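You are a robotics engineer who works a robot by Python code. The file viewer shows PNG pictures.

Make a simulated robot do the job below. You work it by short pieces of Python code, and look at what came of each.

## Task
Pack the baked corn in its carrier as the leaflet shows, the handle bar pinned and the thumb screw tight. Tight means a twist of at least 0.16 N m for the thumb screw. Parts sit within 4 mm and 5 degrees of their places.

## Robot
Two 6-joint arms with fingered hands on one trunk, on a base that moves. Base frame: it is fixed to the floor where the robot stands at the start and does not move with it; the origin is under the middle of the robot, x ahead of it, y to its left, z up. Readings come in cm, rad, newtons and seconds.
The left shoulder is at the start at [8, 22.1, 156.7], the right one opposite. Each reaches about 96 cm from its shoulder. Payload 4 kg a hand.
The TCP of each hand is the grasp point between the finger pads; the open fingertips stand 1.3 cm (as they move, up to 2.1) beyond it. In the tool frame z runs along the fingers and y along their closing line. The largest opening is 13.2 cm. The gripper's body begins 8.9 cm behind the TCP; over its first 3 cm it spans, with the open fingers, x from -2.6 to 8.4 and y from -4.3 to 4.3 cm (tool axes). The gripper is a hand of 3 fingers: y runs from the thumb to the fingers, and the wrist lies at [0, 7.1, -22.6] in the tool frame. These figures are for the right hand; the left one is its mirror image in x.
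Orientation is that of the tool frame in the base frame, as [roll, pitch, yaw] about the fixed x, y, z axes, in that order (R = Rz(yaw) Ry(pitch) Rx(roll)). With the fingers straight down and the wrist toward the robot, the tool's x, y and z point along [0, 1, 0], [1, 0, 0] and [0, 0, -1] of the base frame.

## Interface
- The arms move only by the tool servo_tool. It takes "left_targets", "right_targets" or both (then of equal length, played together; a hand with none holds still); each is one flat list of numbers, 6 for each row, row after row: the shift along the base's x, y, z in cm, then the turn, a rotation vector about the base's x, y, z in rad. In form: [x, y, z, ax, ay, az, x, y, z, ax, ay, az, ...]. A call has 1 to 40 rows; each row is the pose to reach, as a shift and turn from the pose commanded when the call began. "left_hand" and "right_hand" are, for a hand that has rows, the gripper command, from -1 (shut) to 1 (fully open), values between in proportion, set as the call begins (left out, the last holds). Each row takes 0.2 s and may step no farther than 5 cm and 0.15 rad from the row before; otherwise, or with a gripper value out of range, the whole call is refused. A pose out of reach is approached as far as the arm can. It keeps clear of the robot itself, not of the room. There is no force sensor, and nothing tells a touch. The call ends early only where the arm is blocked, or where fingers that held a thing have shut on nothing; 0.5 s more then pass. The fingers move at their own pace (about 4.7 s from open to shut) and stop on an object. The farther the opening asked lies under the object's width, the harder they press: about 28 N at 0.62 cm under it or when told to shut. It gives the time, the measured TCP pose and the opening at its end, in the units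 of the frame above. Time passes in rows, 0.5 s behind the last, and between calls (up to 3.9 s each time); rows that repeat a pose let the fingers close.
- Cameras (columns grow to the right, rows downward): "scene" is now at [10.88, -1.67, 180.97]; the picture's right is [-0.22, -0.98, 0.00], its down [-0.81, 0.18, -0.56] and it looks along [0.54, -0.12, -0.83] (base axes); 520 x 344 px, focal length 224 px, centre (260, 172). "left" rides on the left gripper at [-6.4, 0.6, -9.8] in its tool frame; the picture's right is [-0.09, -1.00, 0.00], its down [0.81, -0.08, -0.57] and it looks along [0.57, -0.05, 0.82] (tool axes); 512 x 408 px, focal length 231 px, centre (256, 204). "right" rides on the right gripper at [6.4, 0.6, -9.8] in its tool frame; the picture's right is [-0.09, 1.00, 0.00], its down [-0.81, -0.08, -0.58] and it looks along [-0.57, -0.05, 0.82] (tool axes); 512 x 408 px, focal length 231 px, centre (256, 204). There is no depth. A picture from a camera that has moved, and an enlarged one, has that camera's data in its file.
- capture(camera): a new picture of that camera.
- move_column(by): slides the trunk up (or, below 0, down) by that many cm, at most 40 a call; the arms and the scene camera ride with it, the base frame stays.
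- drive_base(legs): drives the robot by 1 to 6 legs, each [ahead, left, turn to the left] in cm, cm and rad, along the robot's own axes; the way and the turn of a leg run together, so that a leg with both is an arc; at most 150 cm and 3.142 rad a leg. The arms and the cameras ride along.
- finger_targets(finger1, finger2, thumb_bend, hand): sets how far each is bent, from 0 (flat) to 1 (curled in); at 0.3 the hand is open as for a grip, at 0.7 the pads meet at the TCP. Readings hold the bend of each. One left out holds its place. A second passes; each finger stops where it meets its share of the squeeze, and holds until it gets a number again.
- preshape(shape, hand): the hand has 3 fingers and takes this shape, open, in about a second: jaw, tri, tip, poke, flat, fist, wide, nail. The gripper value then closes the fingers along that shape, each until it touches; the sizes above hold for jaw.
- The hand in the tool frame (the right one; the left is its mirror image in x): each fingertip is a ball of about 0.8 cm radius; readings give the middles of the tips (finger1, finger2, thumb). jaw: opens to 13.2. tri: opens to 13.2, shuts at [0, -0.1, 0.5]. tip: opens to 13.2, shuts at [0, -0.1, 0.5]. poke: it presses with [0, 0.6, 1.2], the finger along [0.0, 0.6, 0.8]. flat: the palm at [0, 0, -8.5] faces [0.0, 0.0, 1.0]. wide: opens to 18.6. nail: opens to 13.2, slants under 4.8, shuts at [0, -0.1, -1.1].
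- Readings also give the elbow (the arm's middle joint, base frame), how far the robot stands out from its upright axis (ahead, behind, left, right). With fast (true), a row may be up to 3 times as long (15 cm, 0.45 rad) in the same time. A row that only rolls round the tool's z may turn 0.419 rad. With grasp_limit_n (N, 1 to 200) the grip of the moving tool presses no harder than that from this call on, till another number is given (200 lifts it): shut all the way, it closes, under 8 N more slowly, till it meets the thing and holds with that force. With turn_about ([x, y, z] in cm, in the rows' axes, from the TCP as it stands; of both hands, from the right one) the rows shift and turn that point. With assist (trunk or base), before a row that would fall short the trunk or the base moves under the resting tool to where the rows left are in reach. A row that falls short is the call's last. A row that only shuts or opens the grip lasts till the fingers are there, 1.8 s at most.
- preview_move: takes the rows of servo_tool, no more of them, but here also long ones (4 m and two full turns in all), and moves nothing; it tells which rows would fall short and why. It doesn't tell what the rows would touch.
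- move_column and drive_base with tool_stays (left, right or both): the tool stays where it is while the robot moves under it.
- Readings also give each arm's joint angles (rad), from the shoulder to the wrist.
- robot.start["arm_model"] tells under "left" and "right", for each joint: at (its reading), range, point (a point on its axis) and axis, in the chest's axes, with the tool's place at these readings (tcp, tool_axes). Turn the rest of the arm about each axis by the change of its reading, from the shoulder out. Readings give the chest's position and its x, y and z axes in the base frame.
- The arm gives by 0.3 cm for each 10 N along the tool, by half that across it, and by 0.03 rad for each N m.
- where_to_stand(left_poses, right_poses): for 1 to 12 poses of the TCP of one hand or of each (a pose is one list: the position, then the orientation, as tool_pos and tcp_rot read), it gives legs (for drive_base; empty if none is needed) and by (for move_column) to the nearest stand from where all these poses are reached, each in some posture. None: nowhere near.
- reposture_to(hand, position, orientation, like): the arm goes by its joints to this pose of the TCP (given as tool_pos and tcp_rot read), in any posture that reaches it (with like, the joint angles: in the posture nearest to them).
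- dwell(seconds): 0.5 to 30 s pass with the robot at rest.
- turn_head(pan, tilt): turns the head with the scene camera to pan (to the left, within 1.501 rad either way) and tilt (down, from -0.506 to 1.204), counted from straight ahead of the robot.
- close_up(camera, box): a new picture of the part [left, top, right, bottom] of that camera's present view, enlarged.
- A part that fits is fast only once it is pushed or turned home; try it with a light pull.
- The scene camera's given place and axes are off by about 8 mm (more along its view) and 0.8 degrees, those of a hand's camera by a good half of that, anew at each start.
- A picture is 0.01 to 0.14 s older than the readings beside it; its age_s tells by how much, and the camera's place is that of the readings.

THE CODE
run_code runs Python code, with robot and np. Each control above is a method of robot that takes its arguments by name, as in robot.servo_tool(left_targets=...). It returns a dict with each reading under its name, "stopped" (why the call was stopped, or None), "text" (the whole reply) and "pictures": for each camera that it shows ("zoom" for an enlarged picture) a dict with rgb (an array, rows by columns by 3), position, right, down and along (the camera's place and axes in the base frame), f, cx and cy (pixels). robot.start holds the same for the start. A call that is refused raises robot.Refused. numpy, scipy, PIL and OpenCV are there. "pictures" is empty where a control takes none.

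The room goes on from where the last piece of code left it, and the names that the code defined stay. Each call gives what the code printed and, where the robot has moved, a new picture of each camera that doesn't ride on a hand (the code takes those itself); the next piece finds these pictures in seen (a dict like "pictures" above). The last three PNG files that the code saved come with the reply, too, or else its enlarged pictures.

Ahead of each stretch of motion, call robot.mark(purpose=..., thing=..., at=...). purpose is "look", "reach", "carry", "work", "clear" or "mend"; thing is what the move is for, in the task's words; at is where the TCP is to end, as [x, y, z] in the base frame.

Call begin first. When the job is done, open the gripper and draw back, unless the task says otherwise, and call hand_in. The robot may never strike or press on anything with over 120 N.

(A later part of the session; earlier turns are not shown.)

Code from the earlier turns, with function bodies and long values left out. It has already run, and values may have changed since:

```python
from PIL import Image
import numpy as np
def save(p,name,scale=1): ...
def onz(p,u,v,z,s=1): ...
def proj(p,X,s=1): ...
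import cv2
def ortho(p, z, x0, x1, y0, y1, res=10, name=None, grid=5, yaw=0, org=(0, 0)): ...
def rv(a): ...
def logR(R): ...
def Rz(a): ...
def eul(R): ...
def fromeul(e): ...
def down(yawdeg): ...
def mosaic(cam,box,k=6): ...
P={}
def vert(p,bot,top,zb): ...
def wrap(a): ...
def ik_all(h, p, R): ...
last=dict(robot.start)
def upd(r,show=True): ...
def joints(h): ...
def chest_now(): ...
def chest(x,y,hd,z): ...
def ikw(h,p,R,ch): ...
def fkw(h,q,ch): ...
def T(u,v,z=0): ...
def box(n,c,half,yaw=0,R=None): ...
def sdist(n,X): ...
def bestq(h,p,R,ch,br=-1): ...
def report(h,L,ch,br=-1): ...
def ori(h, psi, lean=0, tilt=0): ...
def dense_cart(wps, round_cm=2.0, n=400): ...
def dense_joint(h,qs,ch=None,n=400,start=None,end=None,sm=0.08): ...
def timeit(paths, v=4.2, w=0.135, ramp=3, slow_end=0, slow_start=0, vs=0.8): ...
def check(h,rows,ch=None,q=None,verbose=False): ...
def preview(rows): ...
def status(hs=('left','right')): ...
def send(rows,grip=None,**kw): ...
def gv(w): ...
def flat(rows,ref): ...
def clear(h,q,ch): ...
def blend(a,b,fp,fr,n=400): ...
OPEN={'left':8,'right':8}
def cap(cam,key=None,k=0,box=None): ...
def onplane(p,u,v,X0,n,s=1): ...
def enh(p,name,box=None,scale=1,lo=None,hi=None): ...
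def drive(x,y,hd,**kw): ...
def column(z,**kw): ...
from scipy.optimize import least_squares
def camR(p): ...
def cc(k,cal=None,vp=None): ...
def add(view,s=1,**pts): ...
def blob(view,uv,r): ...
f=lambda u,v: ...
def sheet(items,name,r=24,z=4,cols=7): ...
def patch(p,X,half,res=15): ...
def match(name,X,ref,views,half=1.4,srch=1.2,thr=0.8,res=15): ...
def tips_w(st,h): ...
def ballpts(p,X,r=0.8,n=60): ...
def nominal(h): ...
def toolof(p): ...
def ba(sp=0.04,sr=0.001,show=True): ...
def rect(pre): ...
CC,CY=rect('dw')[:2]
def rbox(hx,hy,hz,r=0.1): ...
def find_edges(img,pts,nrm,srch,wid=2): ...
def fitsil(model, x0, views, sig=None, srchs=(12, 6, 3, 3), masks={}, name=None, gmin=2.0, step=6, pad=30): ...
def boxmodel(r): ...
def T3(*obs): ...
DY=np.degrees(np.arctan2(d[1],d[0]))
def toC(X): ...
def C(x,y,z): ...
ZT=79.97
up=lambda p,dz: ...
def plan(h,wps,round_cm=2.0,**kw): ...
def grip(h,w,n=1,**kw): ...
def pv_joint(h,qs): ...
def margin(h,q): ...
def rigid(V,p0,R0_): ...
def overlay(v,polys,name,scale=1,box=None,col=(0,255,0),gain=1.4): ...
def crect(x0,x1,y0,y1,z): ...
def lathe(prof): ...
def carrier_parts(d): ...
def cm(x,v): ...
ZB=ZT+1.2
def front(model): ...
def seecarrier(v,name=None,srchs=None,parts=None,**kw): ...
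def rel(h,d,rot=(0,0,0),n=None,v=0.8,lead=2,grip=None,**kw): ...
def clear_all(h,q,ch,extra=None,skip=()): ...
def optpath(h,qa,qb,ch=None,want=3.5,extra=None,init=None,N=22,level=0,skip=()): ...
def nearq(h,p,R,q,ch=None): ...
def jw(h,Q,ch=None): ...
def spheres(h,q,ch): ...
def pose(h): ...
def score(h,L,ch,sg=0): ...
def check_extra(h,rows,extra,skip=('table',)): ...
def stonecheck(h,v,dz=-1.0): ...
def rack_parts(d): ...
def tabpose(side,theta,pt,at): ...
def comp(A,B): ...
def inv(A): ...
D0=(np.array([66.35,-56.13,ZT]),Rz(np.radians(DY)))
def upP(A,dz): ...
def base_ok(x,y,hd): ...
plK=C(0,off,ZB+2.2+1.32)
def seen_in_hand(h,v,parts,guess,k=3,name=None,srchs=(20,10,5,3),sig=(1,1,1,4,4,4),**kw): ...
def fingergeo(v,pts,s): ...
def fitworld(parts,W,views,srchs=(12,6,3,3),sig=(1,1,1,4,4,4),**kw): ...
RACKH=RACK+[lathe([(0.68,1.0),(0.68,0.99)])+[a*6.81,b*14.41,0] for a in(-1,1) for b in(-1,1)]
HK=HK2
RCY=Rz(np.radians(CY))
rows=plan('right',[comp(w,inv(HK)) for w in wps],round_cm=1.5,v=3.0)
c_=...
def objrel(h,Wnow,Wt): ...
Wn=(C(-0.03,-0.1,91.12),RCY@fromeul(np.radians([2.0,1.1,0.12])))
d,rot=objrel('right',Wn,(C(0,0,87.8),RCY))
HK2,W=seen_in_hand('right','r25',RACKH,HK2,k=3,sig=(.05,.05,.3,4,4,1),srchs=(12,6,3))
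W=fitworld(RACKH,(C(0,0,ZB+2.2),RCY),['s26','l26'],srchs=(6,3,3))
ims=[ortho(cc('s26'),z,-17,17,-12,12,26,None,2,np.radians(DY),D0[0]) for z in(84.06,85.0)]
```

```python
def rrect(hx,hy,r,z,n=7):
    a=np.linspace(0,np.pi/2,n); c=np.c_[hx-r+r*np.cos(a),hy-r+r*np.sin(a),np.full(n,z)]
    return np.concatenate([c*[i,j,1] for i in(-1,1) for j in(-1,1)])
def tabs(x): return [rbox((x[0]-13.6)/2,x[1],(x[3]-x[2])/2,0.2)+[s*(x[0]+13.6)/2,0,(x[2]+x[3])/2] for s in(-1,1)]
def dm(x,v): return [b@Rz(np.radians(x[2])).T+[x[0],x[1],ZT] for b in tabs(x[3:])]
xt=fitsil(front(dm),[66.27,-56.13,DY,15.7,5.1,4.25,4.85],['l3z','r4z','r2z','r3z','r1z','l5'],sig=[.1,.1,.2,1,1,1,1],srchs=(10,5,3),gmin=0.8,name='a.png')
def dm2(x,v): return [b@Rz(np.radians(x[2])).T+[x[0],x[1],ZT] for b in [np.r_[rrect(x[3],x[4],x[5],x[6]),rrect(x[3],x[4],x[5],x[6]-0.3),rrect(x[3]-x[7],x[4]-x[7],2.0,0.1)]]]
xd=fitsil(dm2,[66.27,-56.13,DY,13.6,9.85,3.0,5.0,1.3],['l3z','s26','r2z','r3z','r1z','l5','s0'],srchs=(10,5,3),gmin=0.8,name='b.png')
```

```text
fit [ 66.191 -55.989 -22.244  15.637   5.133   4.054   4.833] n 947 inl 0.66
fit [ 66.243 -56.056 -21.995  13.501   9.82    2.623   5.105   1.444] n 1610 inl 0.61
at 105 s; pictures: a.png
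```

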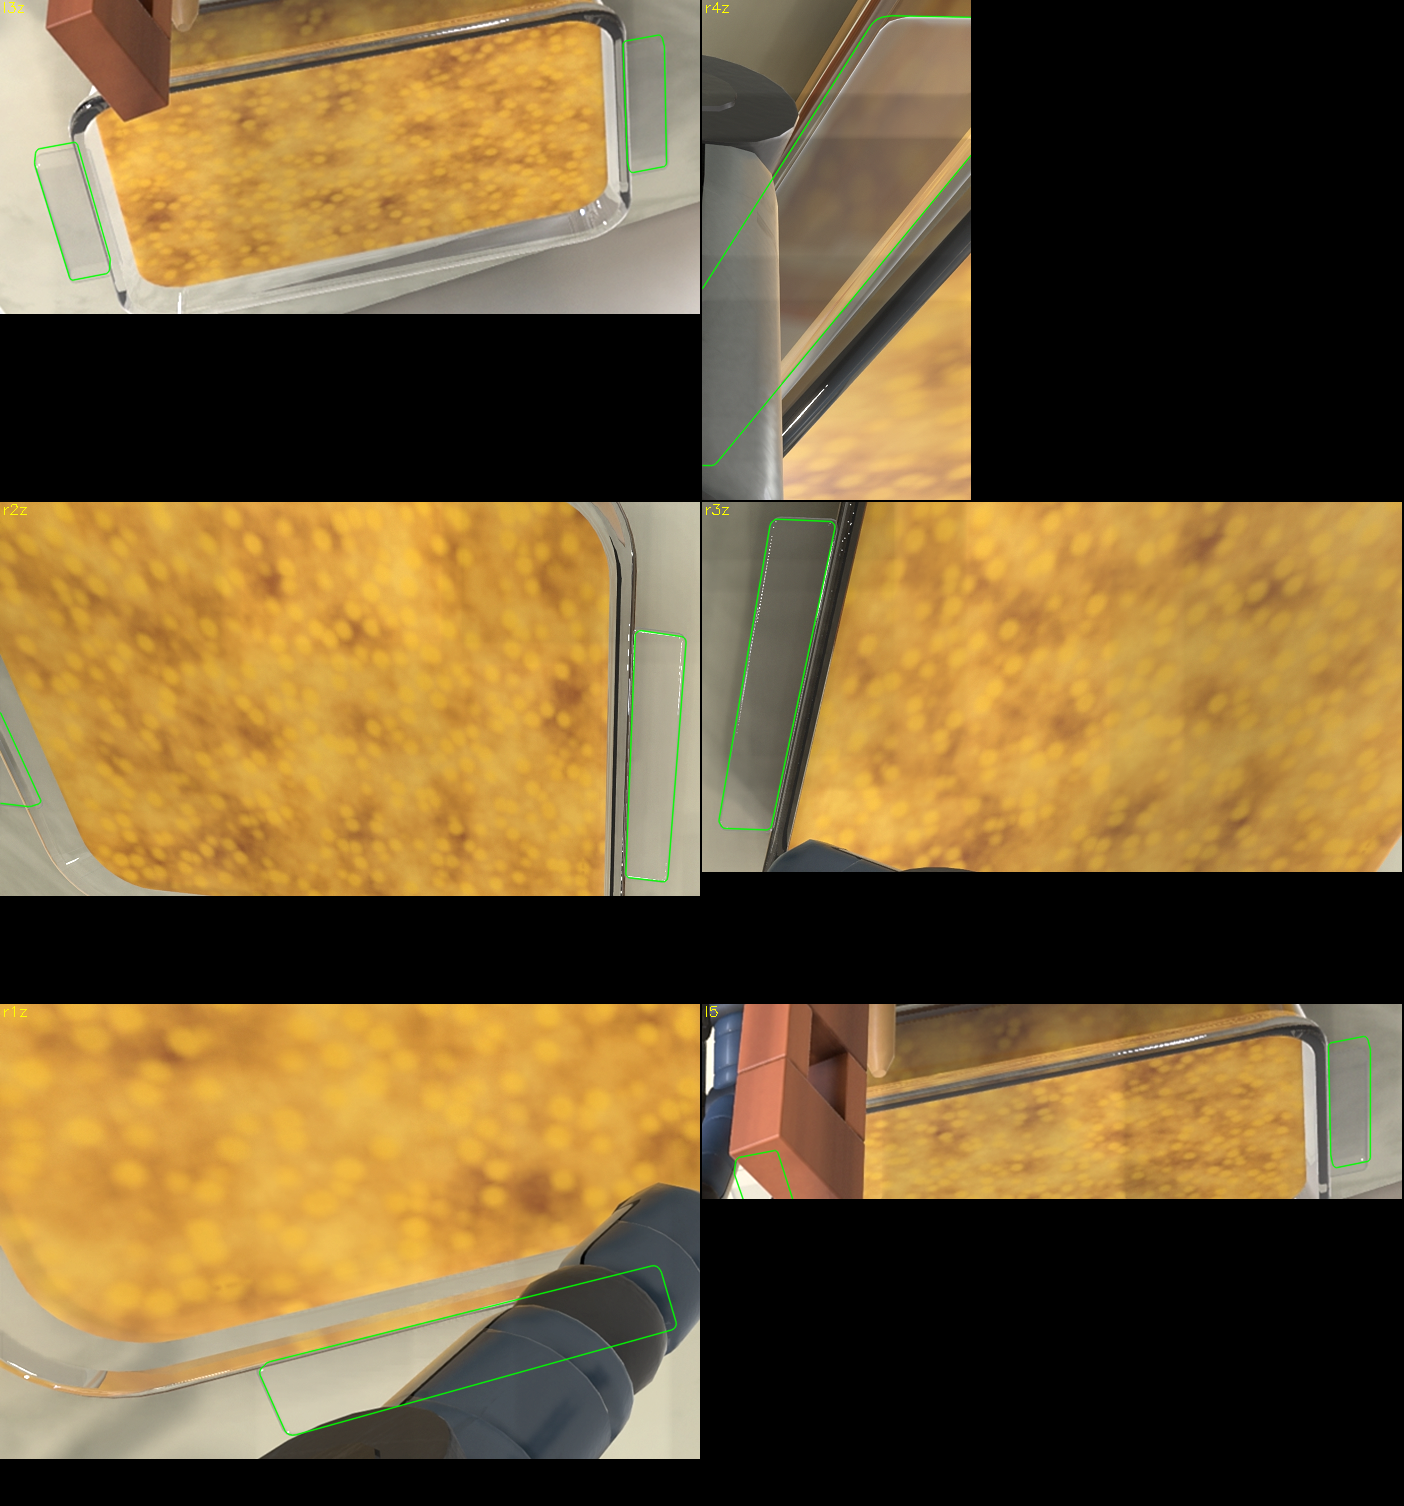

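```python
DY=-22.1; D0=(np.array([66.23,-56.05,ZT]),Rz(np.radians(DY))); D1=(C(0,0,ZB+3.2),Rz(np.radians(CY+90)))
GL=tabpose(1,64,(0,-0.9,0.4),(14.2,2.63)); GR=tabpose(-1,20,(0,0,0.45),(13.9,4.6))
GLpre=(GL[0]+[3.3,0,0.9],GL[1]); GRpre=(GR[0]+[-3.8,0,0.2],GR[1])
box('dish',up(D0[0],2.5),(13.5,9.8,2.6),DY); box('rack',C(0,0,82.3),(8.3,16,2.1),CY)
OPEN['left']=13.2; OPEN['right']=3
res=[]
for u in (33,35,37,39):
  for v in (-24,-21,-18,-15):
    for hd in (-60,-55,-50,-45,-40):
      for z in (138,141,144,147):
        x,y,_=T(u,v)
        if not base_ok(x,y,hd): continue
        ch=chest(x,y,hd,z); a=score('left',[comp(D0,GL),comp(D0,GLpre)],ch,-1); b=score('right',[comp(D0,GR),comp(D0,GRpre)],ch)
        res.append((min(a,b),a,b,u,v,hd,z))
res.sort(reverse=True); print(*res[:10],sep='\n')
res=[]
for u in (24,28,32,36,40):
  for v in range(-30,-5,3):
    for hd in (-40,-30,-20,-10,0):
        x,y,_=T(u,v)
        if not base_ok(x,y,hd): continue
        ch=chest(x,y,hd,158); a=score('left',[comp(D1,GL),comp(upP(D1,17.5),GL)],ch); b=score('right',[comp(D1,GR),comp(upP(D1,17.5),GR)],ch)
        res.append((min(a,b),a,b,u,v,hd))
res.sort(reverse=True); print(*res[:12],sep='\n')
```

```text
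(0.53, 0.53, 0.57, 37, -15, -60, 147)
(0.52, 0.52, 0.54, 37, -15, -60, 144)
(0.51, 0.51, 0.54, 37, -18, -55, 147)
(0.5, 0.54, 0.5, 37, -15, -55, 144)
(0.5, 0.5, 0.52, 35, -15, -55, 141)
(0.49, 0.53, 0.49, 39, -18, -55, 147)
(0.49, 0.49, 0.59, 35, -15, -60, 144)
(0.49, 0.49, 0.58, 37, -18, -60, 147)
(0.49, 0.49, 0.51, 37, -18, -55, 144)
(0.48, 0.5, 0.48, 39, -15, -55, 147)
(0.21, 0.21, 0.38, 24, -30, -20)
(0.2, 0.2, 0.45, 24, -30, -10)
(0.2, 0.2, 0.43, 24, -27, -20)
(0.2, 0.2, 0.32, 24, -30, 0)
(0.19, 0.21, 0.19, 24, -24, -30)
(0.19, 0.19, 0.42, 28, -27, -10)
(0.19, 0.19, 0.42, 28, -27, -30)
(0.19, 0.19, 0.38, 28, -24, -20)
(0.19, 0.19, 0.33, 36, -27, 0)
(0.19, 0.19, 0.33, 28, -30, 0)
(0.19, 0.19, 0.22, 24, -21, -30)
(0.18, 0.18, 0.4, 24, -27, -10)
at 105 s; pictures: none, as the robot has not moved
```

```python
ST4=(*T(37,-17)[:2],-55,144); ch4=chest(*ST4); ST5=(*T(30,-23)[:2],-22,158); ch5=chest(*ST5); print(ST4,ST5)
qL4=bestq('left',*upP(comp(D0,GLpre),13),ch4); qR4=bestq('right',*upP(comp(D0,GRpre),9),ch4); print(qL4,qR4)
ch=chest_now()
for t in np.linspace(0,1,9):
    c=chest(35.6+(ST4[0]-35.6)*t,-22.8+(ST4[1]+22.8)*t,-14-41*t,149); print(fkw('left',qL4,c)[0],clear('left',qL4,c),fkw('right',qR4,c)[0],clear('right',qR4,c))
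print(clear('left',qL4,ch4),clear('right',qR4,ch4))
# transfer, in the chest frame
A=comp(inv(ch4),D0); B=comp(inv(ch5),upP(D1,17.7)); chh=chest(*ST4[:3],158)
Dp=dense_cart([comp(chh,A),upP(comp(chh,A),6),comp(chh,B)],3,40)
print(Dp[-1][0])
check('left',[comp(d,GL) for d in Dp],chh,bestq('left',*comp(D0,GL),ch4)); check('right',[comp(d,GR) for d in Dp],chh,bestq('right',*comp(D0,GR),ch4))
for dz in(17.7,8,0): report('left',[(dz,*comp(upP(D1,dz),GL))],ch5); report('right',[(dz,*comp(upP(D1,dz),GR))],ch5)
```

```text
(np.float64(33.32331895083576), np.float64(-23.39992337809828), -55, 144) (np.float64(25.355203783638697), np.float64(-28.037718186224676), -22, 158)
[-0.05   0.506  1.393 -0.144 -1.696 -2.55 ] [-0.975 -0.714  2.251 -0.224 -1.061  0.463]
[ 97.91  -20.375 102.236] (5.9, 'palm-backwall') [ 64.734 -31.81   98.916] (3.3, 'upper-rightwall')
[ 97.593 -26.026 102.236] (5.0, 'palm-backwall') [ 63.528 -34.452  98.916] (4.0, 'upper-rightwall')
[ 96.778 -31.652 102.236] (4.6, 'palm-backwall') [ 62.097 -37.001  98.916] (4.9, 'upper-rightwall')
[ 95.47  -37.208 102.236] (4.7, 'palm-backwall') [ 60.449 -39.437  98.916] (6.2, 'upper-rightwall')
[ 93.675 -42.651 102.236] (5.4, 'palm-backwall') [ 58.596 -41.743  98.916] (7.7, 'upper-rightwall')
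[ 91.408 -47.937 102.236] (6.6, 'palm-backwall') [ 56.549 -43.899  98.916] (9.6, 'upper-rightwall')
[ 88.682 -53.025 102.236] (8.4, 'palm-backwall') [ 54.324 -45.889  98.916] (10.8, 'tip-dish')
[ 85.519 -57.875 102.236] (10.7, 'palm-backwall') [ 51.935 -47.699  98.916] (11.2, 'tip-dish')
[ 81.94  -62.449 102.236] (13.0, 'brk-rightwall') [ 49.4   -49.314  98.916] (11.7, 'tip-dish')
(11.4, 'upper-postB') (7.4, 'tip-dish')
[ 70.32  -36.416 102.07 ]
left 40 rows; margin(j,row) (0.11, 1, 39) clear (6.9, 'tip-postB', 39) maxstep 0.04 sing 1.36 q_end [ 0.72 -0.31  2.21 -0.23 -1.79 -2.08]
right 40 rows; margin(j,row) (0.37, 4, 39) clear (8.3, 'wrist-rightwall', 38) maxstep 0.09 sing 0.86 q_end [-0.37 -0.06  1.77  0.52 -1.64 -1.42]
  left 17.7 (array([ 0.72, -0.31,  2.21, -0.23, -1.79, -2.08]), np.float64(0.11), (11.6, 'tip-postB'))
  right 17.7 (array([-0.37, -0.06,  1.77,  0.52, -1.64, -1.42]), np.float64(0.37), (12.9, 'upper-rightwall'))
  left 8 (array([ 0.72, -0.33,  1.94, -0.22, -1.51, -2.01]), np.float64(0.09), (3.1, 'tip-red'))
  right 8 (array([-0.37, -0.03,  1.45,  0.53, -1.39, -1.57]), np.float64(0.54), (7.0, 'tip-dwBR'))
  left 0 (array([ 0.72, -0.29,  1.68, -0.23, -1.29, -1.96]), np.float64(0.13), (-0.8, 'tip-red'))
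  right 0 (array([-0.37,  0.06,  1.09,  0.57, -1.16, -1.71]), np.float64(0.54), (1.5, 'tip-rack'))
at 105 s; pictures: none, as the robot has not moved
```

```python
p,R=pose('right'); OPEN['right']=5
qa=nearq('right',up(p,5),R,joints('right'))
QR=optpath('right',qa,qR4,want=3.5)
QL=optpath('left',joints('left'),qL4,want=5)
dr=dense_cart([(p,R)]+jw('right',QR),1.5); dl=dense_joint('left',QL,sm=0.01)
rows=timeit({'left':dl,'right':dr},w=0.145)
check('left',rows['left']);check('right',rows['right'],verbose=True);preview(rows)
```

```text
left 39 rows; margin(j,row) (0.21, 4, 20) clear (5.9, 'palm-backwall', 38) maxstep 0.14 sing 1.51 q_end [-0.05  0.51  1.39 -0.15 -1.69 -2.55]
0 [ 63.3 -21.5  84.3] [-1.15 -0.21  1.75 -0.6  -1.14 -1.96] (-1.5, 'tip-rack')
1 [ 63.4 -21.6  85.8] [-1.15 -0.22  1.8  -0.59 -1.17 -1.98] (-0.1, 'tip-rack')
2 [ 63.4 -21.6  87.7] [-1.15 -0.23  1.86 -0.58 -1.21 -2.01] (1.9, 'tip-rack')
3 [ 63.4 -21.7  88.7] [-1.14 -0.24  1.9  -0.58 -1.23 -1.98] (2.8, 'tip-rack')
4 [ 63.5 -21.9  89.1] [-1.13 -0.25  1.92 -0.57 -1.24 -1.92] (3.2, 'tip-rack')
5 [ 63.5 -22.   89.5] [-1.11 -0.27  1.94 -0.57 -1.24 -1.86] (3.6, 'tip-rack')
6 [ 63.6 -22.2  89.8] [-1.1  -0.29  1.96 -0.57 -1.24 -1.79] (3.9, 'tip-rack')
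7 [ 63.6 -22.4  90.2] [-1.09 -0.3   1.98 -0.56 -1.25 -1.73] (4.3, 'tip-rack')
8 [ 63.7 -22.6  90.6] [-1.07 -0.32  2.   -0.56 -1.25 -1.66] (4.7, 'tip-rack')
9 [ 63.8 -22.8  90.9] [-1.06 -0.34  2.02 -0.56 -1.25 -1.59] (5.0, 'tip-rack')
10 [ 63.9 -23.   91.3] [-1.05 -0.35  2.04 -0.55 -1.24 -1.52] (5.2, 'finger-postF')
11 [ 63.9 -23.2  91.6] [-1.04 -0.37  2.05 -0.54 -1.24 -1.45] (5.3, 'finger-postF')
12 [ 64.  -23.4  91.9] [-1.03 -0.39  2.07 -0.54 -1.24 -1.38] (5.4, 'finger-dwBR')
13 [ 64.  -23.7  92.2] [-1.02 -0.41  2.08 -0.53 -1.23 -1.3 ] (5.1, 'finger-dwBR')
14 [ 64.  -24.   92.5] [-1.01 -0.43  2.09 -0.52 -1.23 -1.22] (4.8, 'finger-dwBR')
15 [ 64.1 -24.2  92.7] [-1.   -0.45  2.1  -0.51 -1.22 -1.14] (4.6, 'finger-dwBR')
16 [ 64.1 -24.5  92.9] [-0.99 -0.47  2.11 -0.5  -1.21 -1.06] (4.5, 'finger-dwBR')
17 [ 64.1 -24.8  93.1] [-0.98 -0.49  2.12 -0.49 -1.21 -0.98] (4.4, 'finger-dwBR')
18 [ 64.1 -25.2  93.4] [-0.97 -0.51  2.12 -0.48 -1.2  -0.9 ] (4.5, 'finger-dwBR')
19 [ 64.1 -25.5  93.6] [-0.97 -0.52  2.13 -0.46 -1.19 -0.82] (4.6, 'finger-dwBR')
20 [ 64.1 -25.9  93.8] [-0.96 -0.54  2.14 -0.45 -1.18 -0.74] (4.8, 'finger-dwBR')
21 [ 64.1 -26.2  94.1] [-0.96 -0.56  2.14 -0.44 -1.18 -0.66] (5.0, 'tip-dwBR')
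22 [ 64.1 -26.6  94.4] [-0.95 -0.57  2.15 -0.42 -1.17 -0.58] (4.9, 'tip-dwBR')
23 [ 64.2 -26.9  94.7] [-0.95 -0.59  2.16 -0.41 -1.17 -0.5 ] (4.8, 'tip-dwBR')
24 [ 64.2 -27.3  95. ] [-0.95 -0.6   2.16 -0.4  -1.16 -0.43] (4.7, 'tip-dwBR')
25 [ 64.3 -27.6  95.4] [-0.95 -0.61  2.17 -0.38 -1.15 -0.35] (4.8, 'tip-dwBR')
26 [ 64.3 -28.   95.7] [-0.95 -0.62  2.18 -0.37 -1.15 -0.28] (4.8, 'tip-dwBR')
27 [ 64.4 -28.3  96.1] [-0.95 -0.63  2.19 -0.35 -1.14 -0.21] (4.8, 'tip-dwBR')
28 [ 64.4 -28.7  96.4] [-0.95 -0.64  2.19 -0.34 -1.14 -0.13] (4.9, 'tip-dwBR')
29 [ 64.5 -29.   96.8] [-0.95 -0.65  2.2  -0.33 -1.13 -0.07] (5.1, 'tip-dwBR')
30 [ 64.6 -29.3  97.1] [-0.95 -0.66  2.21 -0.31 -1.12  0.  ] (4.8, 'upper-rightwall')
31 [ 64.6 -29.7  97.4] [-0.96 -0.67  2.21 -0.3  -1.11  0.07] (4.6, 'upper-rightwall')
32 [ 64.7 -30.   97.7] [-0.96 -0.68  2.22 -0.29 -1.11  0.14] (4.4, 'upper-rightwall')
33 [ 64.7 -30.4  98. ] [-0.96 -0.69  2.23 -0.27 -1.1   0.2 ] (4.2, 'upper-rightwall')
34 [ 64.7 -30.7  98.3] [-0.96 -0.69  2.23 -0.26 -1.09  0.27] (4.0, 'upper-rightwall')
35 [ 64.7 -31.1  98.5] [-0.96 -0.7   2.24 -0.25 -1.08  0.33] (3.8, 'upper-rightwall')
36 [ 64.7 -31.4  98.7] [-0.97 -0.71  2.25 -0.24 -1.07  0.39] (3.6, 'upper-rightwall')
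37 [ 64.7 -31.7  98.8] [-0.97 -0.71  2.25 -0.23 -1.06  0.44] (3.4, 'upper-rightwall')
38 [ 64.6 -31.8  98.9] [-0.97 -0.72  2.25 -0.22 -1.06  0.46] (3.4, 'upper-rightwall')
right 39 rows; margin(j,row) (0.31, 2, 38) clear (-1.5, 'tip-rack', 0) maxstep 0.08 sing 1.06 q_end [-0.97 -0.72  2.25 -0.22 -1.06  0.46]
every row is in reach
left fingertips at the last pose, as now bent (base frame): [[93.8, -20.5, 103.4], [94.6, -22.8, 103.4], [101.0, -19.3, 100.1]]
right fingertips at the last pose, as now bent (base frame): [[64.0, -30.8, 101.4], [64.8, -33.0, 101.5], [62.6, -32.6, 96.6]]
at 105 s; pictures: scene
```

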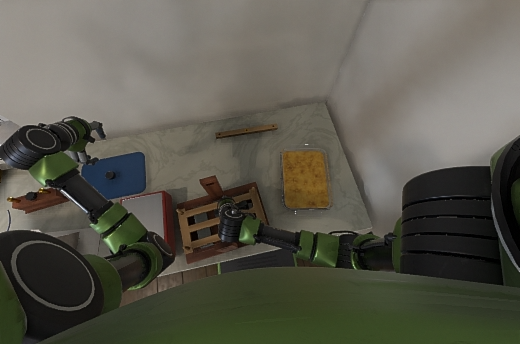

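```python
robot.mark(purpose='reach',thing='dish of baked corn, by its two tabs',at=comp(D0,GR)[0].tolist())
send(rows,grip={'left':1.0})
drive(*ST4[:3])
upd(robot.preshape(shape='jaw',hand='right'))
upd(robot.finger_targets(finger1=0.2,finger2=0.2,thumb_bend=0.72,hand='left')); print(last['left_fingertips'],last['left_bend'])
save(cap('left','l27',3),'a.png',0.6); save(cap('right','r27',3),'b.png',0.6)
```

```text
left err [-0.07  -0.138  0.01 ] [0.404 0.096 0.178]
right err [-0.144 -0.105 -0.166] [-0.386 -0.068  0.036]
left [97.72, -20.51, 102.24] [2.691, 0.006, -1.238] open 13.22 bend [0.3, 0.3, 0.23] q [-0.05  0.5   1.41 -0.15 -1.71 -2.54]
right [64.46, -31.84, 98.74] [1.921, 0.007, 1.902] open 3.54 bend [0.64, 0.64, 0.48] q [-1.   -0.72  2.25 -0.25 -1.06  0.49]
t 113.8 chest [35.64, -22.86, 148.98] base [35.7, -22.93, -0.245]
left [81.42, -62.68, 102.17] [2.692, 0.006, -1.954] open 13.22 bend [0.3, 0.3, 0.23] q [-0.05  0.5   1.41 -0.15 -1.71 -2.54]
right [48.88, -49.25, 98.72] [1.924, 0.004, 1.188] open 3.54 bend [0.64, 0.64, 0.48] q [-1.   -0.72  2.25 -0.24 -1.06  0.5 ]
t 116.6 chest [33.0, -23.52, 148.97] base [33.11, -23.24, -0.959]
[[-1.26, 8.4, 0.02], [1.2, 8.44, -0.06], [-0.03, -0.74, 0.33]] [0.2, 0.2, 0.72]
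at 119 s; pictures: scene, a.png, b.png
```

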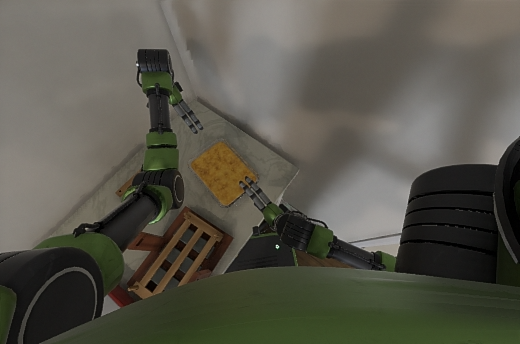

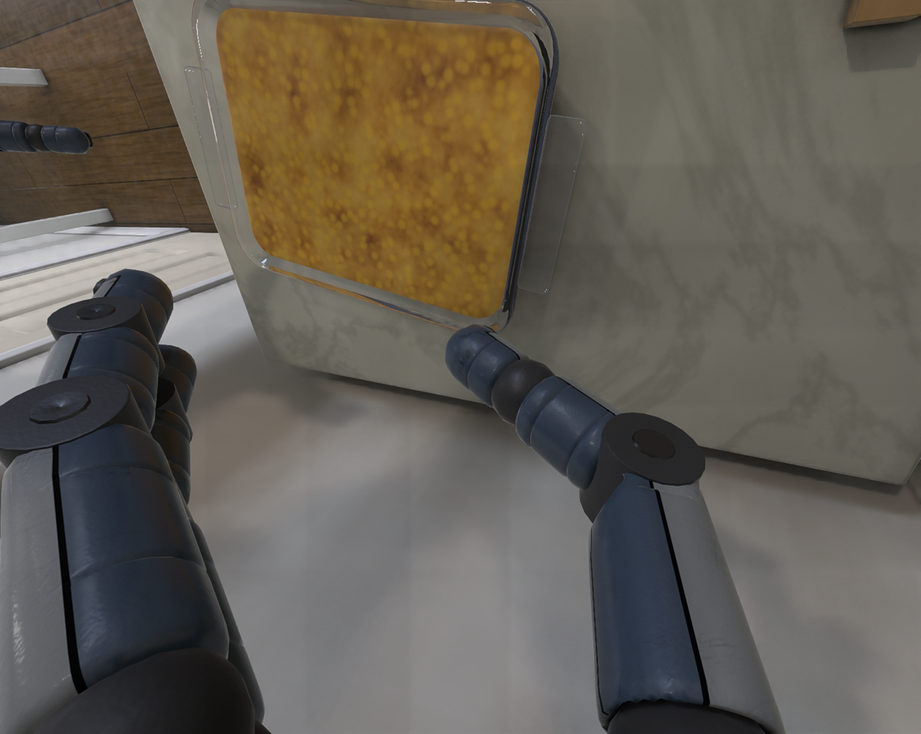

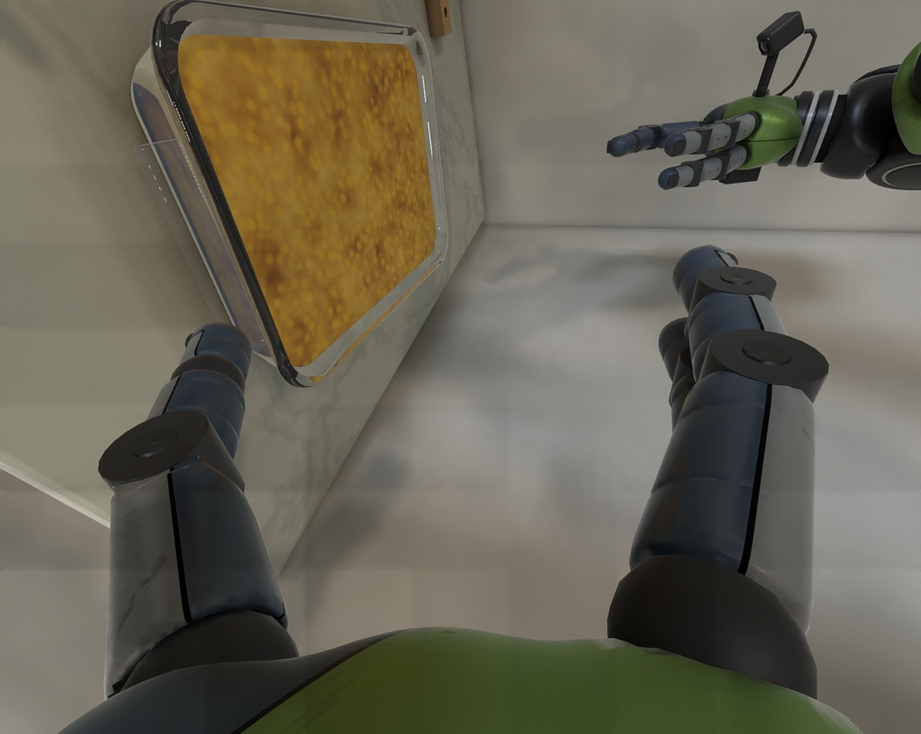

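```python
ZF=84.06-ZT
def plane_img(p,W,x0,x1,y0,y1,z,res):
    A,B=np.meshgrid(np.arange(x0,x1+1e-6,1/res),np.arange(y0,y1+1e-6,1/res),indexing='ij')
    X=np.stack([A,B,A*0+z],-1)@W[1].T+W[0]; uv=(proj(p,X)-0.5).astype(np.float32); H,W_=p['rgb'].shape[:2]
    ok=(uv[...,0]>0)&(uv[...,0]<W_-1)&(uv[...,1]>0)&(uv[...,1]<H-1)&((X-p['position'])@p['along']>1)
    im=np.log(cv2.remap(cv2.GaussianBlur(p['rgb'],(0,0),0.8),uv[...,0],uv[...,1],cv2.INTER_LINEAR,borderMode=cv2.BORDER_REPLICATE).astype(np.float32)[...,:2].mean(-1)+5)
    return cv2.GaussianBlur(im,(0,0),1.2)-cv2.GaussianBlur(im,(0,0),8),ok
RES=14; FT=[plane_img(cc(v),D0,-16,16,-12,12,ZF,RES) for v in('r2z','r3z','s0')]
def dishpose(views,W,srch=1.5,thr=0.7,sig=(3,3,3,6,6,6),show=True):
    W0=W
    for it in range(3):
        obs=[]; h=int(1.3*RES); s_=int((srch if it==0 else 0.4)*RES)
        for v in views:
            p=cc(v); im,ok=plane_img(p,W,-16,16,-12,12,ZF,RES)
            for a in np.arange(-10.5,11,1.5):
                for b in np.arange(-7,7.1,2):
                    i,j=int(round((a+16)*RES)),int(round((b+12)*RES))
                    if not ok[i-h:i+h+1,j-h:j+h+1].all(): continue
                    k=next(k for k in ([0,1,2] if a<0 else [1,0,2]) if FT[k][1][i-h:i+h+1,j-h:j+h+1].all() and not(k==1 and b>3.5 and a>0))
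                    c=cv2.matchTemplate(im[i-h-s_:i+h+s_+1,j-h-s_:j+h+s_+1],FT[k][0][i-h:i+h+1,j-h:j+h+1],cv2.TM_CCOEFF_NORMED); u,w=np.unravel_index(c.argmax(),c.shape)
                    if c[u,w]<thr or min(u,w)==0 or max(u,w)==2*s_: continue
                    du=0.5*(c[u-1,w]-c[u+1,w])/(c[u-1,w]-2*c[u,w]+c[u+1,w]); dw=0.5*(c[u,w-1]-c[u,w+1])/(c[u,w-1]-2*c[u,w]+c[u,w+1])
                    obs.append((v,np.array([a,b,ZF]),proj(p,W[0]+W[1]@[a+(u+du-s_)/RES,b+(w+dw-s_)/RES,ZF])))
        if len(obs)<5: print('too few',views,len(obs)); return None
        G={v:(cc(v),np.array([o[1] for o in obs if o[0]==v]),np.array([o[2] for o in obs if o[0]==v])) for v in views if any(o[0]==v for o in obs)}
        def res(x):
            R=rv(np.radians(x[3:]))@W0[1]; return np.r_[np.concatenate([(proj(p,X@R.T+W0[0]+x[:3])-uv).ravel() for p,X,uv in G.values()]),x/np.array(sig)]
        s=least_squares(res,np.zeros(6),loss='soft_l1'); W=(W0[0]+s.x[:3],rv(np.radians(s.x[3:]))@W0[1])
    if show: print('dish',views,len(obs),'med %.2f'%np.median(np.abs(s.fun)),W[0],np.degrees(eul(W[1])))
    return W
print(D0[0]); dishpose(['l27'],D0); dishpose(['r27'],D0); dishpose(['s26'],D0)
fingergeo('l27',(('tk1',(653,443),-1.1),('tk2',(523,390),0),('tip',(476,360),0)),0.6)
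GL=tabpose(1,64,(0,-0.74,0.33),(14.2,2.63)); GLpre=(GL[0]+[3.3,0,0.9],GL[1])
report('left',[('pre',*comp(D0,GLpre)),('g',*comp(D0,GL))],chest_now()); report('right',[('pre',*comp(D0,GRpre)),('g',*comp(D0,GR))],chest_now())
```

```text
[ 66.23 -56.05  79.97]
dish ['l27'] 120 med 0.11 [ 66.326 -56.11   80.034] [ -0.057   0.103 -22.026]
dish ['r27'] 114 med 0.09 [ 66.289 -56.164  79.976] [ -0.019   0.056 -21.986]
dish ['s26'] 119 med 0.06 [ 66.241 -56.121  79.809] [ -0.019  -0.238 -22.051]
tk1 [-1.1   -4.095 -4.059]
tk2 [-0.    -1.972 -1.128]
tip [ 0.    -0.72   0.192]
  left pre (array([-0.04,  0.55,  0.79, -0.16, -1.14, -2.47]), np.float64(0.53), (1.0, 'tip-dish'))
  left g (array([-0.08,  0.45,  0.92, -0.16, -1.18, -2.44]), np.float64(0.56), (0.1, 'tip-dish'))
  right pre (array([-0.98, -0.59,  1.77, -0.3 , -0.72,  0.58]), np.float64(0.57), (3.3, 'tip-dish'))
  right g (array([-0.89, -0.5 ,  1.72, -0.23, -0.74,  0.44]), np.float64(0.65), (0.7, 'tip-dish'))
at 119 s; pictures: none, as the robot has not moved
```

```python
def plan2(wl,wr,round_cm=1.5,**kw):
    rows=timeit({'left':dense_cart([pose('left')]+wl,round_cm),'right':dense_cart([pose('right')]+wr,round_cm)},**kw)
    check('left',rows['left']);check('right',rows['right']); return rows
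rows=plan2([upP(comp(D0,GLpre),2.5)],[upP(comp(D0,GRpre),2.5)],v=1.6)
send(rows,grip={'right':gv(2.8)})
print(last['left_fingertips'])
save(cap('left','l28',3),'a.png',0.6); save(cap('right','r28',3),'b.png',0.6)
dishpose(['l28'],D0); dishpose(['r28'],D0)
```

```text
left 12 rows; margin(j,row) (0.33, 4, 0) clear (3.5, 'tip-dish', 11) maxstep 0.06 sing 1.24 q_end [-0.04  0.52  0.92 -0.15 -1.24 -2.49]
right 12 rows; margin(j,row) (0.33, 2, 0) clear (4.5, 'tip-dish', 9) maxstep 0.04 sing 0.78 q_end [-0.98 -0.62  1.87 -0.28 -0.78  0.55]
left err [-0.005  0.108  0.051] [ 0.24  -0.213  0.158]
right err [ 0.153  0.065 -0.004] [ 0.035 -0.257 -0.028]
left [81.87, -62.39, 86.67] [2.69, 0.006, -1.954] open 7.68 bend [0.2, 0.2, 0.72] q [-0.04  0.5   0.95 -0.16 -1.26 -2.49]
right [49.48, -49.23, 87.46] [1.916, -0.003, 1.185] open 2.76 bend [0.62, 0.62, 0.61] q [-1.   -0.62  1.86 -0.3  -0.78  0.6 ]
t 122.0 chest [33.05, -23.5, 148.97] base [33.11, -23.24, -0.959]
[[-1.26, 8.4, 0.02], [1.2, 8.44, -0.06], [-0.04, -0.58, 0.3]]
dish ['l28'] 73 med 0.16 [ 66.361 -56.007  80.108] [ -0.068  -0.012 -22.005]
dish ['r28'] 83 med 0.09 [ 66.455 -56.036  80.005] [ -0.01   -0.056 -21.989]
at 122 s; pictures: scene, a.png, b.png
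```

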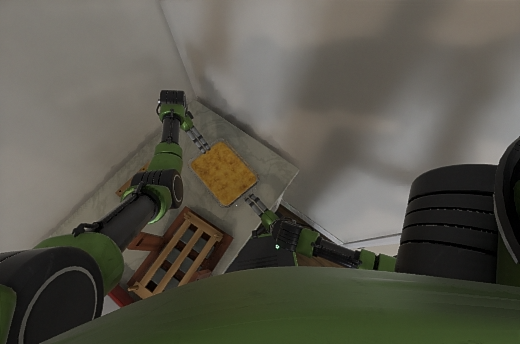

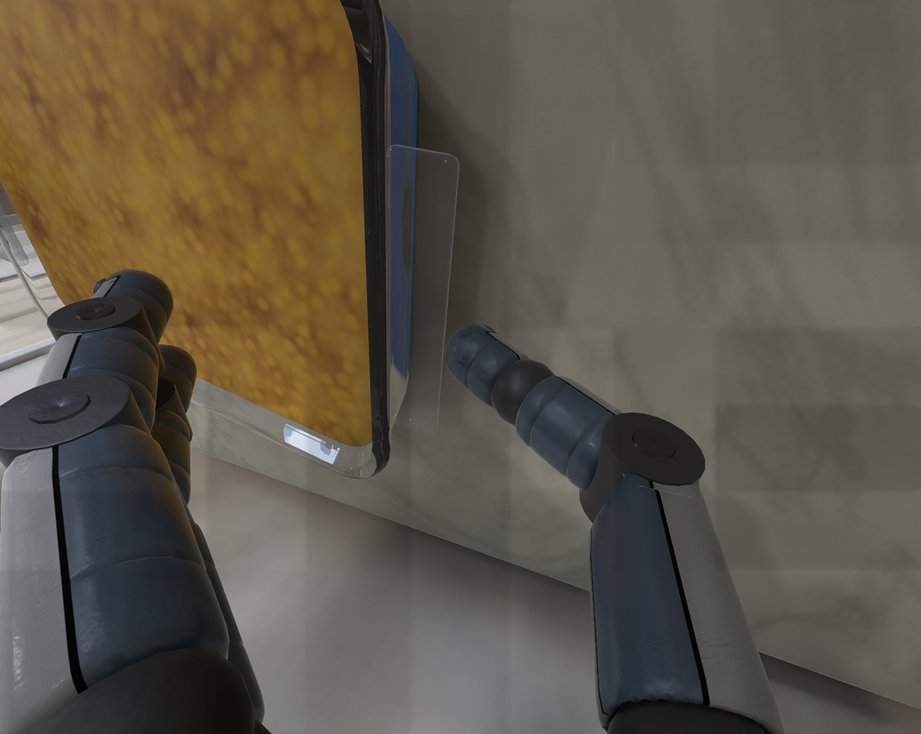

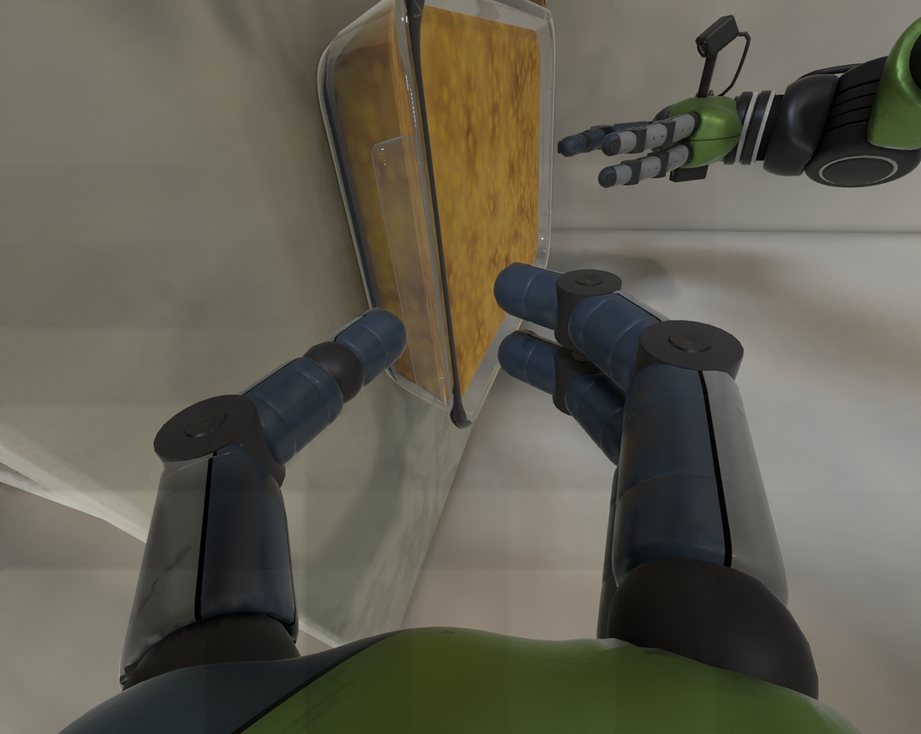

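```python
cap('left','l28z',6,[185,60,275,270]); cap('right','r28z',6,[170,0,270,240])
WD={'l28z':dishpose(['l28'],D0,show=False),'r28z':dishpose(['r28'],D0,show=False),'l27':dishpose(['l27'],D0,show=False),'r27':dishpose(['r27'],D0,show=False)}
xt=fitsil(lambda x,v:[tabs(x)[1 if v[0]=='l' else 0]@WD[v][1].T+WD[v][0]],[15.65,5.1,4.15,4.8],list(WD),srchs=(14,7,3),gmin=0.8,name='a.png')
xd=fitsil(lambda x,v:[np.r_[rrect(x[3],x[4],x[5],x[6]),rrect(x[3],x[4],x[5],x[6]-0.3),rrect(x[3]-x[7],x[4]-x[7],2.0,0.1)]@(WD[v][1]@Rz(np.radians(x[2]))).T+WD[v][0]+[x[0],x[1],0]],[0,0,0,13.55,9.85,2.8,5.05,1.3],list(WD),srchs=(14,7,3),gmin=0.8,name='b.png')
```

```text
fit [15.616  5.201  4.258  4.936] n 950 inl 0.59
fit [-0.071  0.086 -0.097 13.571  9.867  2.866  5.13   1.317] n 817 inl 0.55
at 122 s; pictures: a.png, b.png
```

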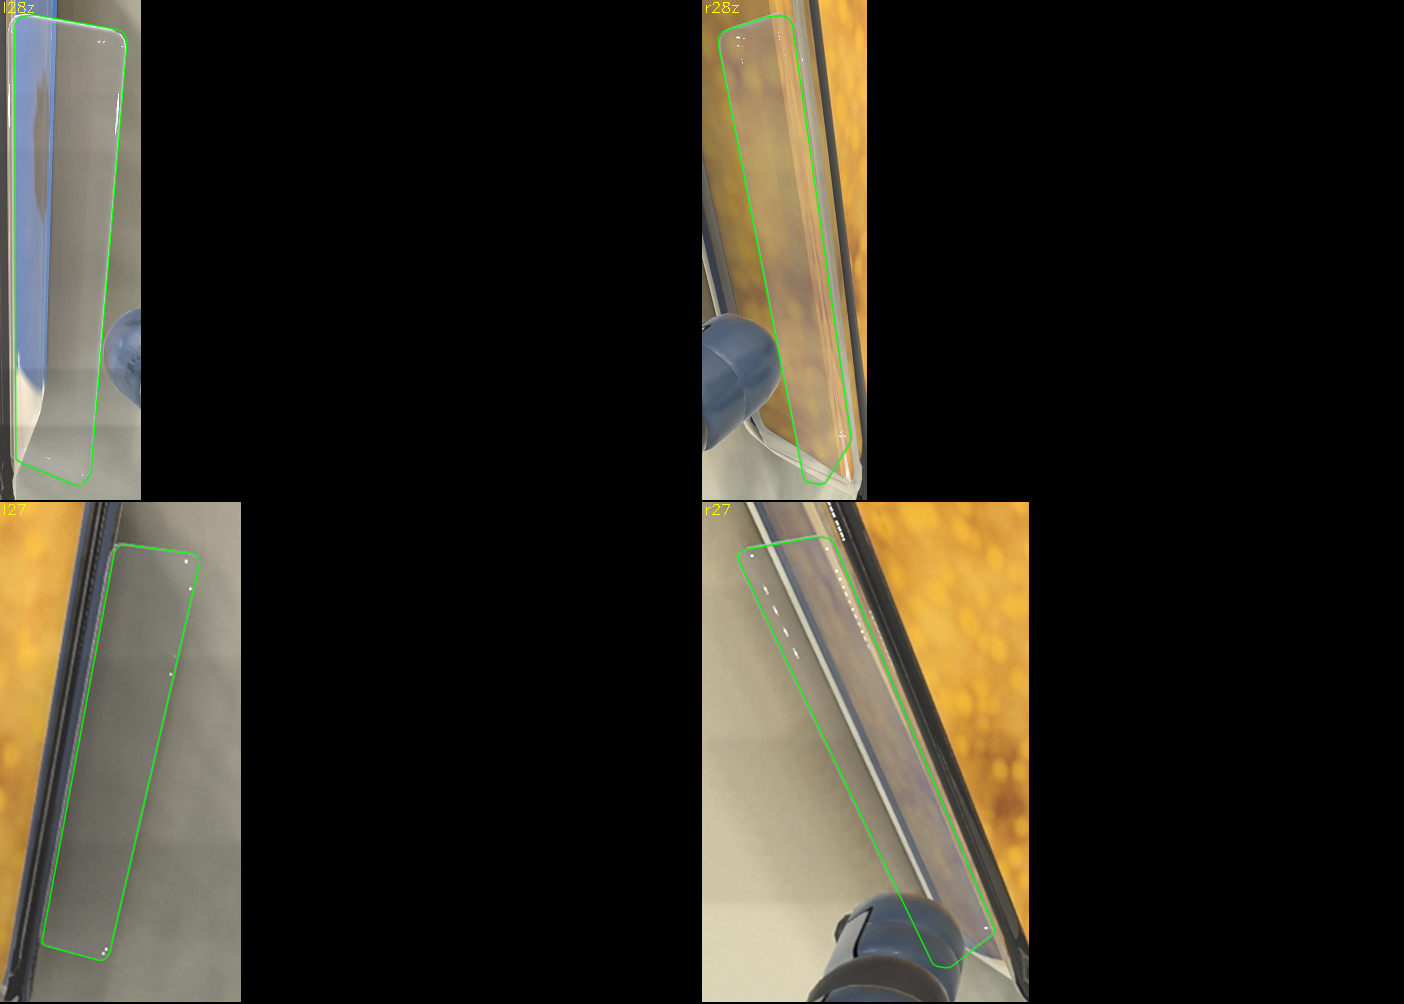

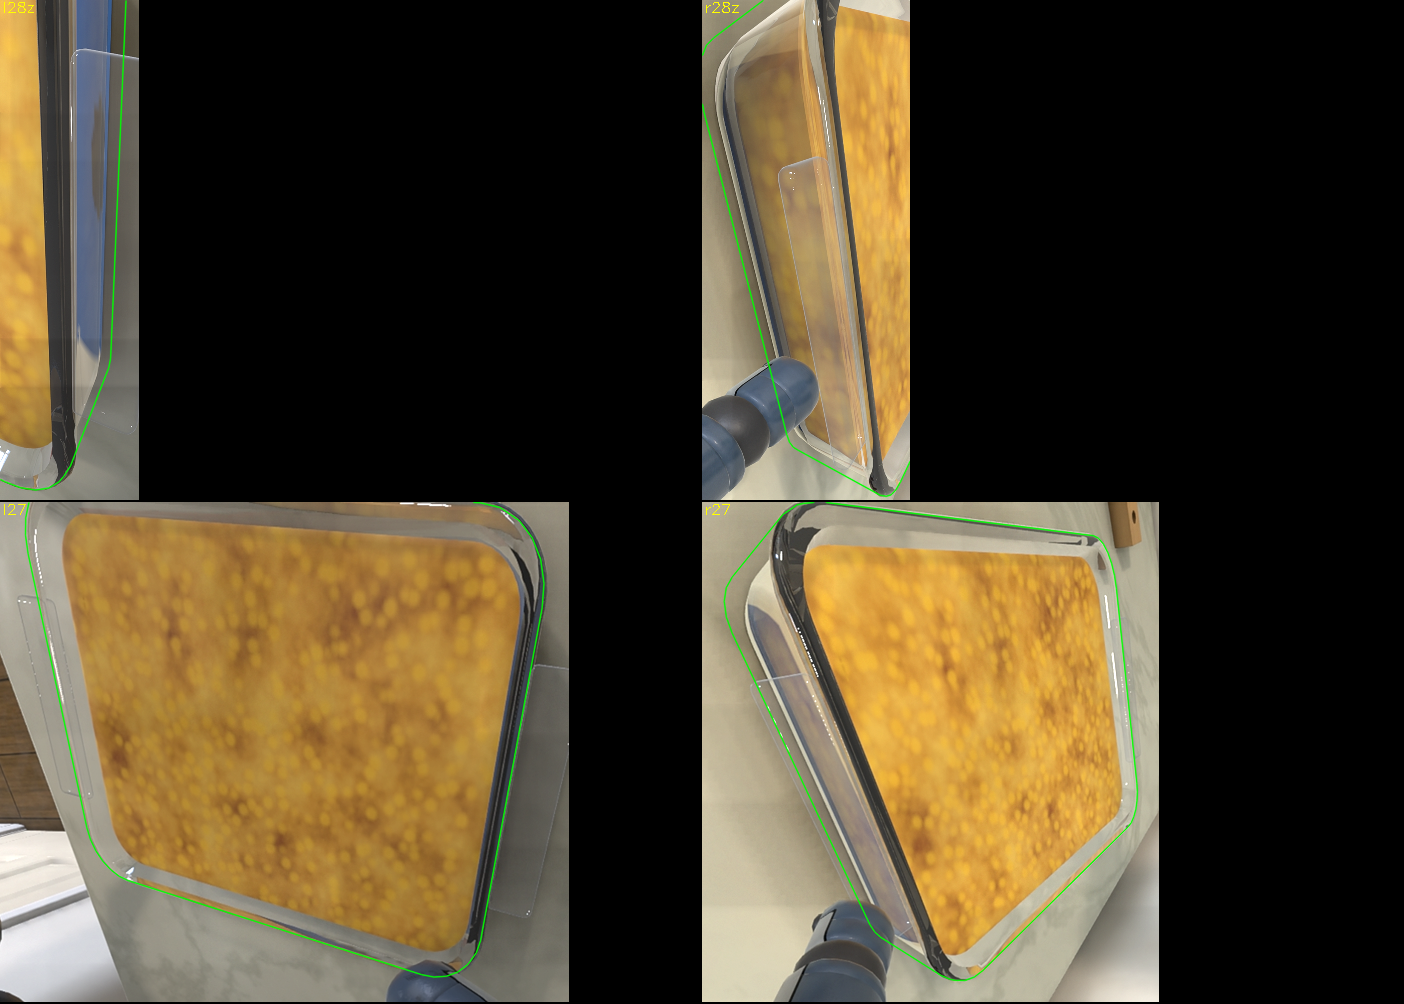

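```python
def camfix(h,v): return comp(pose(h),inv(toolof(P[v])))
GL=tabpose(1,64,(0,-0.66,0.3),(14.15,2.85)); GR=tabpose(-1,20,(0,0,0.45),(13.95,4.68))
def lvl(W): return (W[0]+[-0.04,0.06,0],Rz(np.radians(-22.05)))
DL=comp(camfix('left','l28'),lvl(WD['l28z'])); DR=comp(camfix('right','r28'),lvl(WD['r28z']))
sh=lambda G,d:(G[0]+np.array(d,float),G[1])
rows=plan2([comp(DL,sh(GL,[3.1,0,0.6])),comp(DL,sh(GL,[0.3,0,-0.3])),comp(DL,sh(GL,[0,0,-0.15]))],[comp(DR,sh(GR,[-3.3,0,0.25])),comp(DR,GR)],round_cm=0.4,v=1.2,ramp=2)
send(rows)
def handview(h,v,W,k=3):
    cap(h,v,k); Wd=dishpose([v],W)
    if Wd is None: return None
    G=comp(inv(Wd),toolof(P[v])); print(h,'tips in dish frame',np.array(last[h+'_fingertips'])@G[1].T+G[0]); return Wd
handview('left','l29',D0); handview('right','r29',D0)
save(P['l29'],'a.png',0.6); save(P['r29'],'b.png',0.6)
```

```text
left 6 rows; margin(j,row) (0.52, 5, 0) clear (0.2, 'tip-dish', 4) maxstep 0.05 sing 1.15 q_end [-0.08  0.45  0.94 -0.16 -1.19 -2.44]
right 6 rows; margin(j,row) (0.55, 1, 0) clear (0.7, 'tip-dish', 5) maxstep 0.04 sing 0.73 q_end [-0.88 -0.5   1.73 -0.23 -0.74  0.44]
left err [ 0.038 -0.004 -0.07 ] [-0.211  0.137 -0.454]
right err [-0.049  0.038 -0.033] [-0.185  0.314 -0.193]
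left [78.98, -61.16, 83.3] [2.688, -0.002, -1.964] open 7.7 bend [0.2, 0.2, 0.71] q [-0.08  0.44  0.96 -0.15 -1.2  -2.45]
right [52.91, -50.64, 84.85] [1.925, 0.004, 1.182] open 2.76 bend [0.62, 0.62, 0.61] q [-0.91 -0.51  1.74 -0.25 -0.75  0.48]
t 123.8 chest [33.13, -23.62, 148.97] base [33.12, -23.25, -0.959]
dish ['l29'] 42 med 0.37 [ 66.21  -56.028  80.109] [ -0.047  -0.012 -22.104]
left tips in dish frame [[ 6.173  1.387  6.844]
 [ 6.155 -1.072  6.944]
 [14.219  0.032  2.606]]
dish ['r29'] 62 med 0.11 [ 66.369 -56.069  79.997] [ -0.034  -0.092 -22.021]
right tips in dish frame [[-13.269   1.264   6.8  ]
 [-13.273  -1.086   6.787]
 [-14.938   0.071   2.548]]
at 124 s; pictures: scene, a.png, b.png
```

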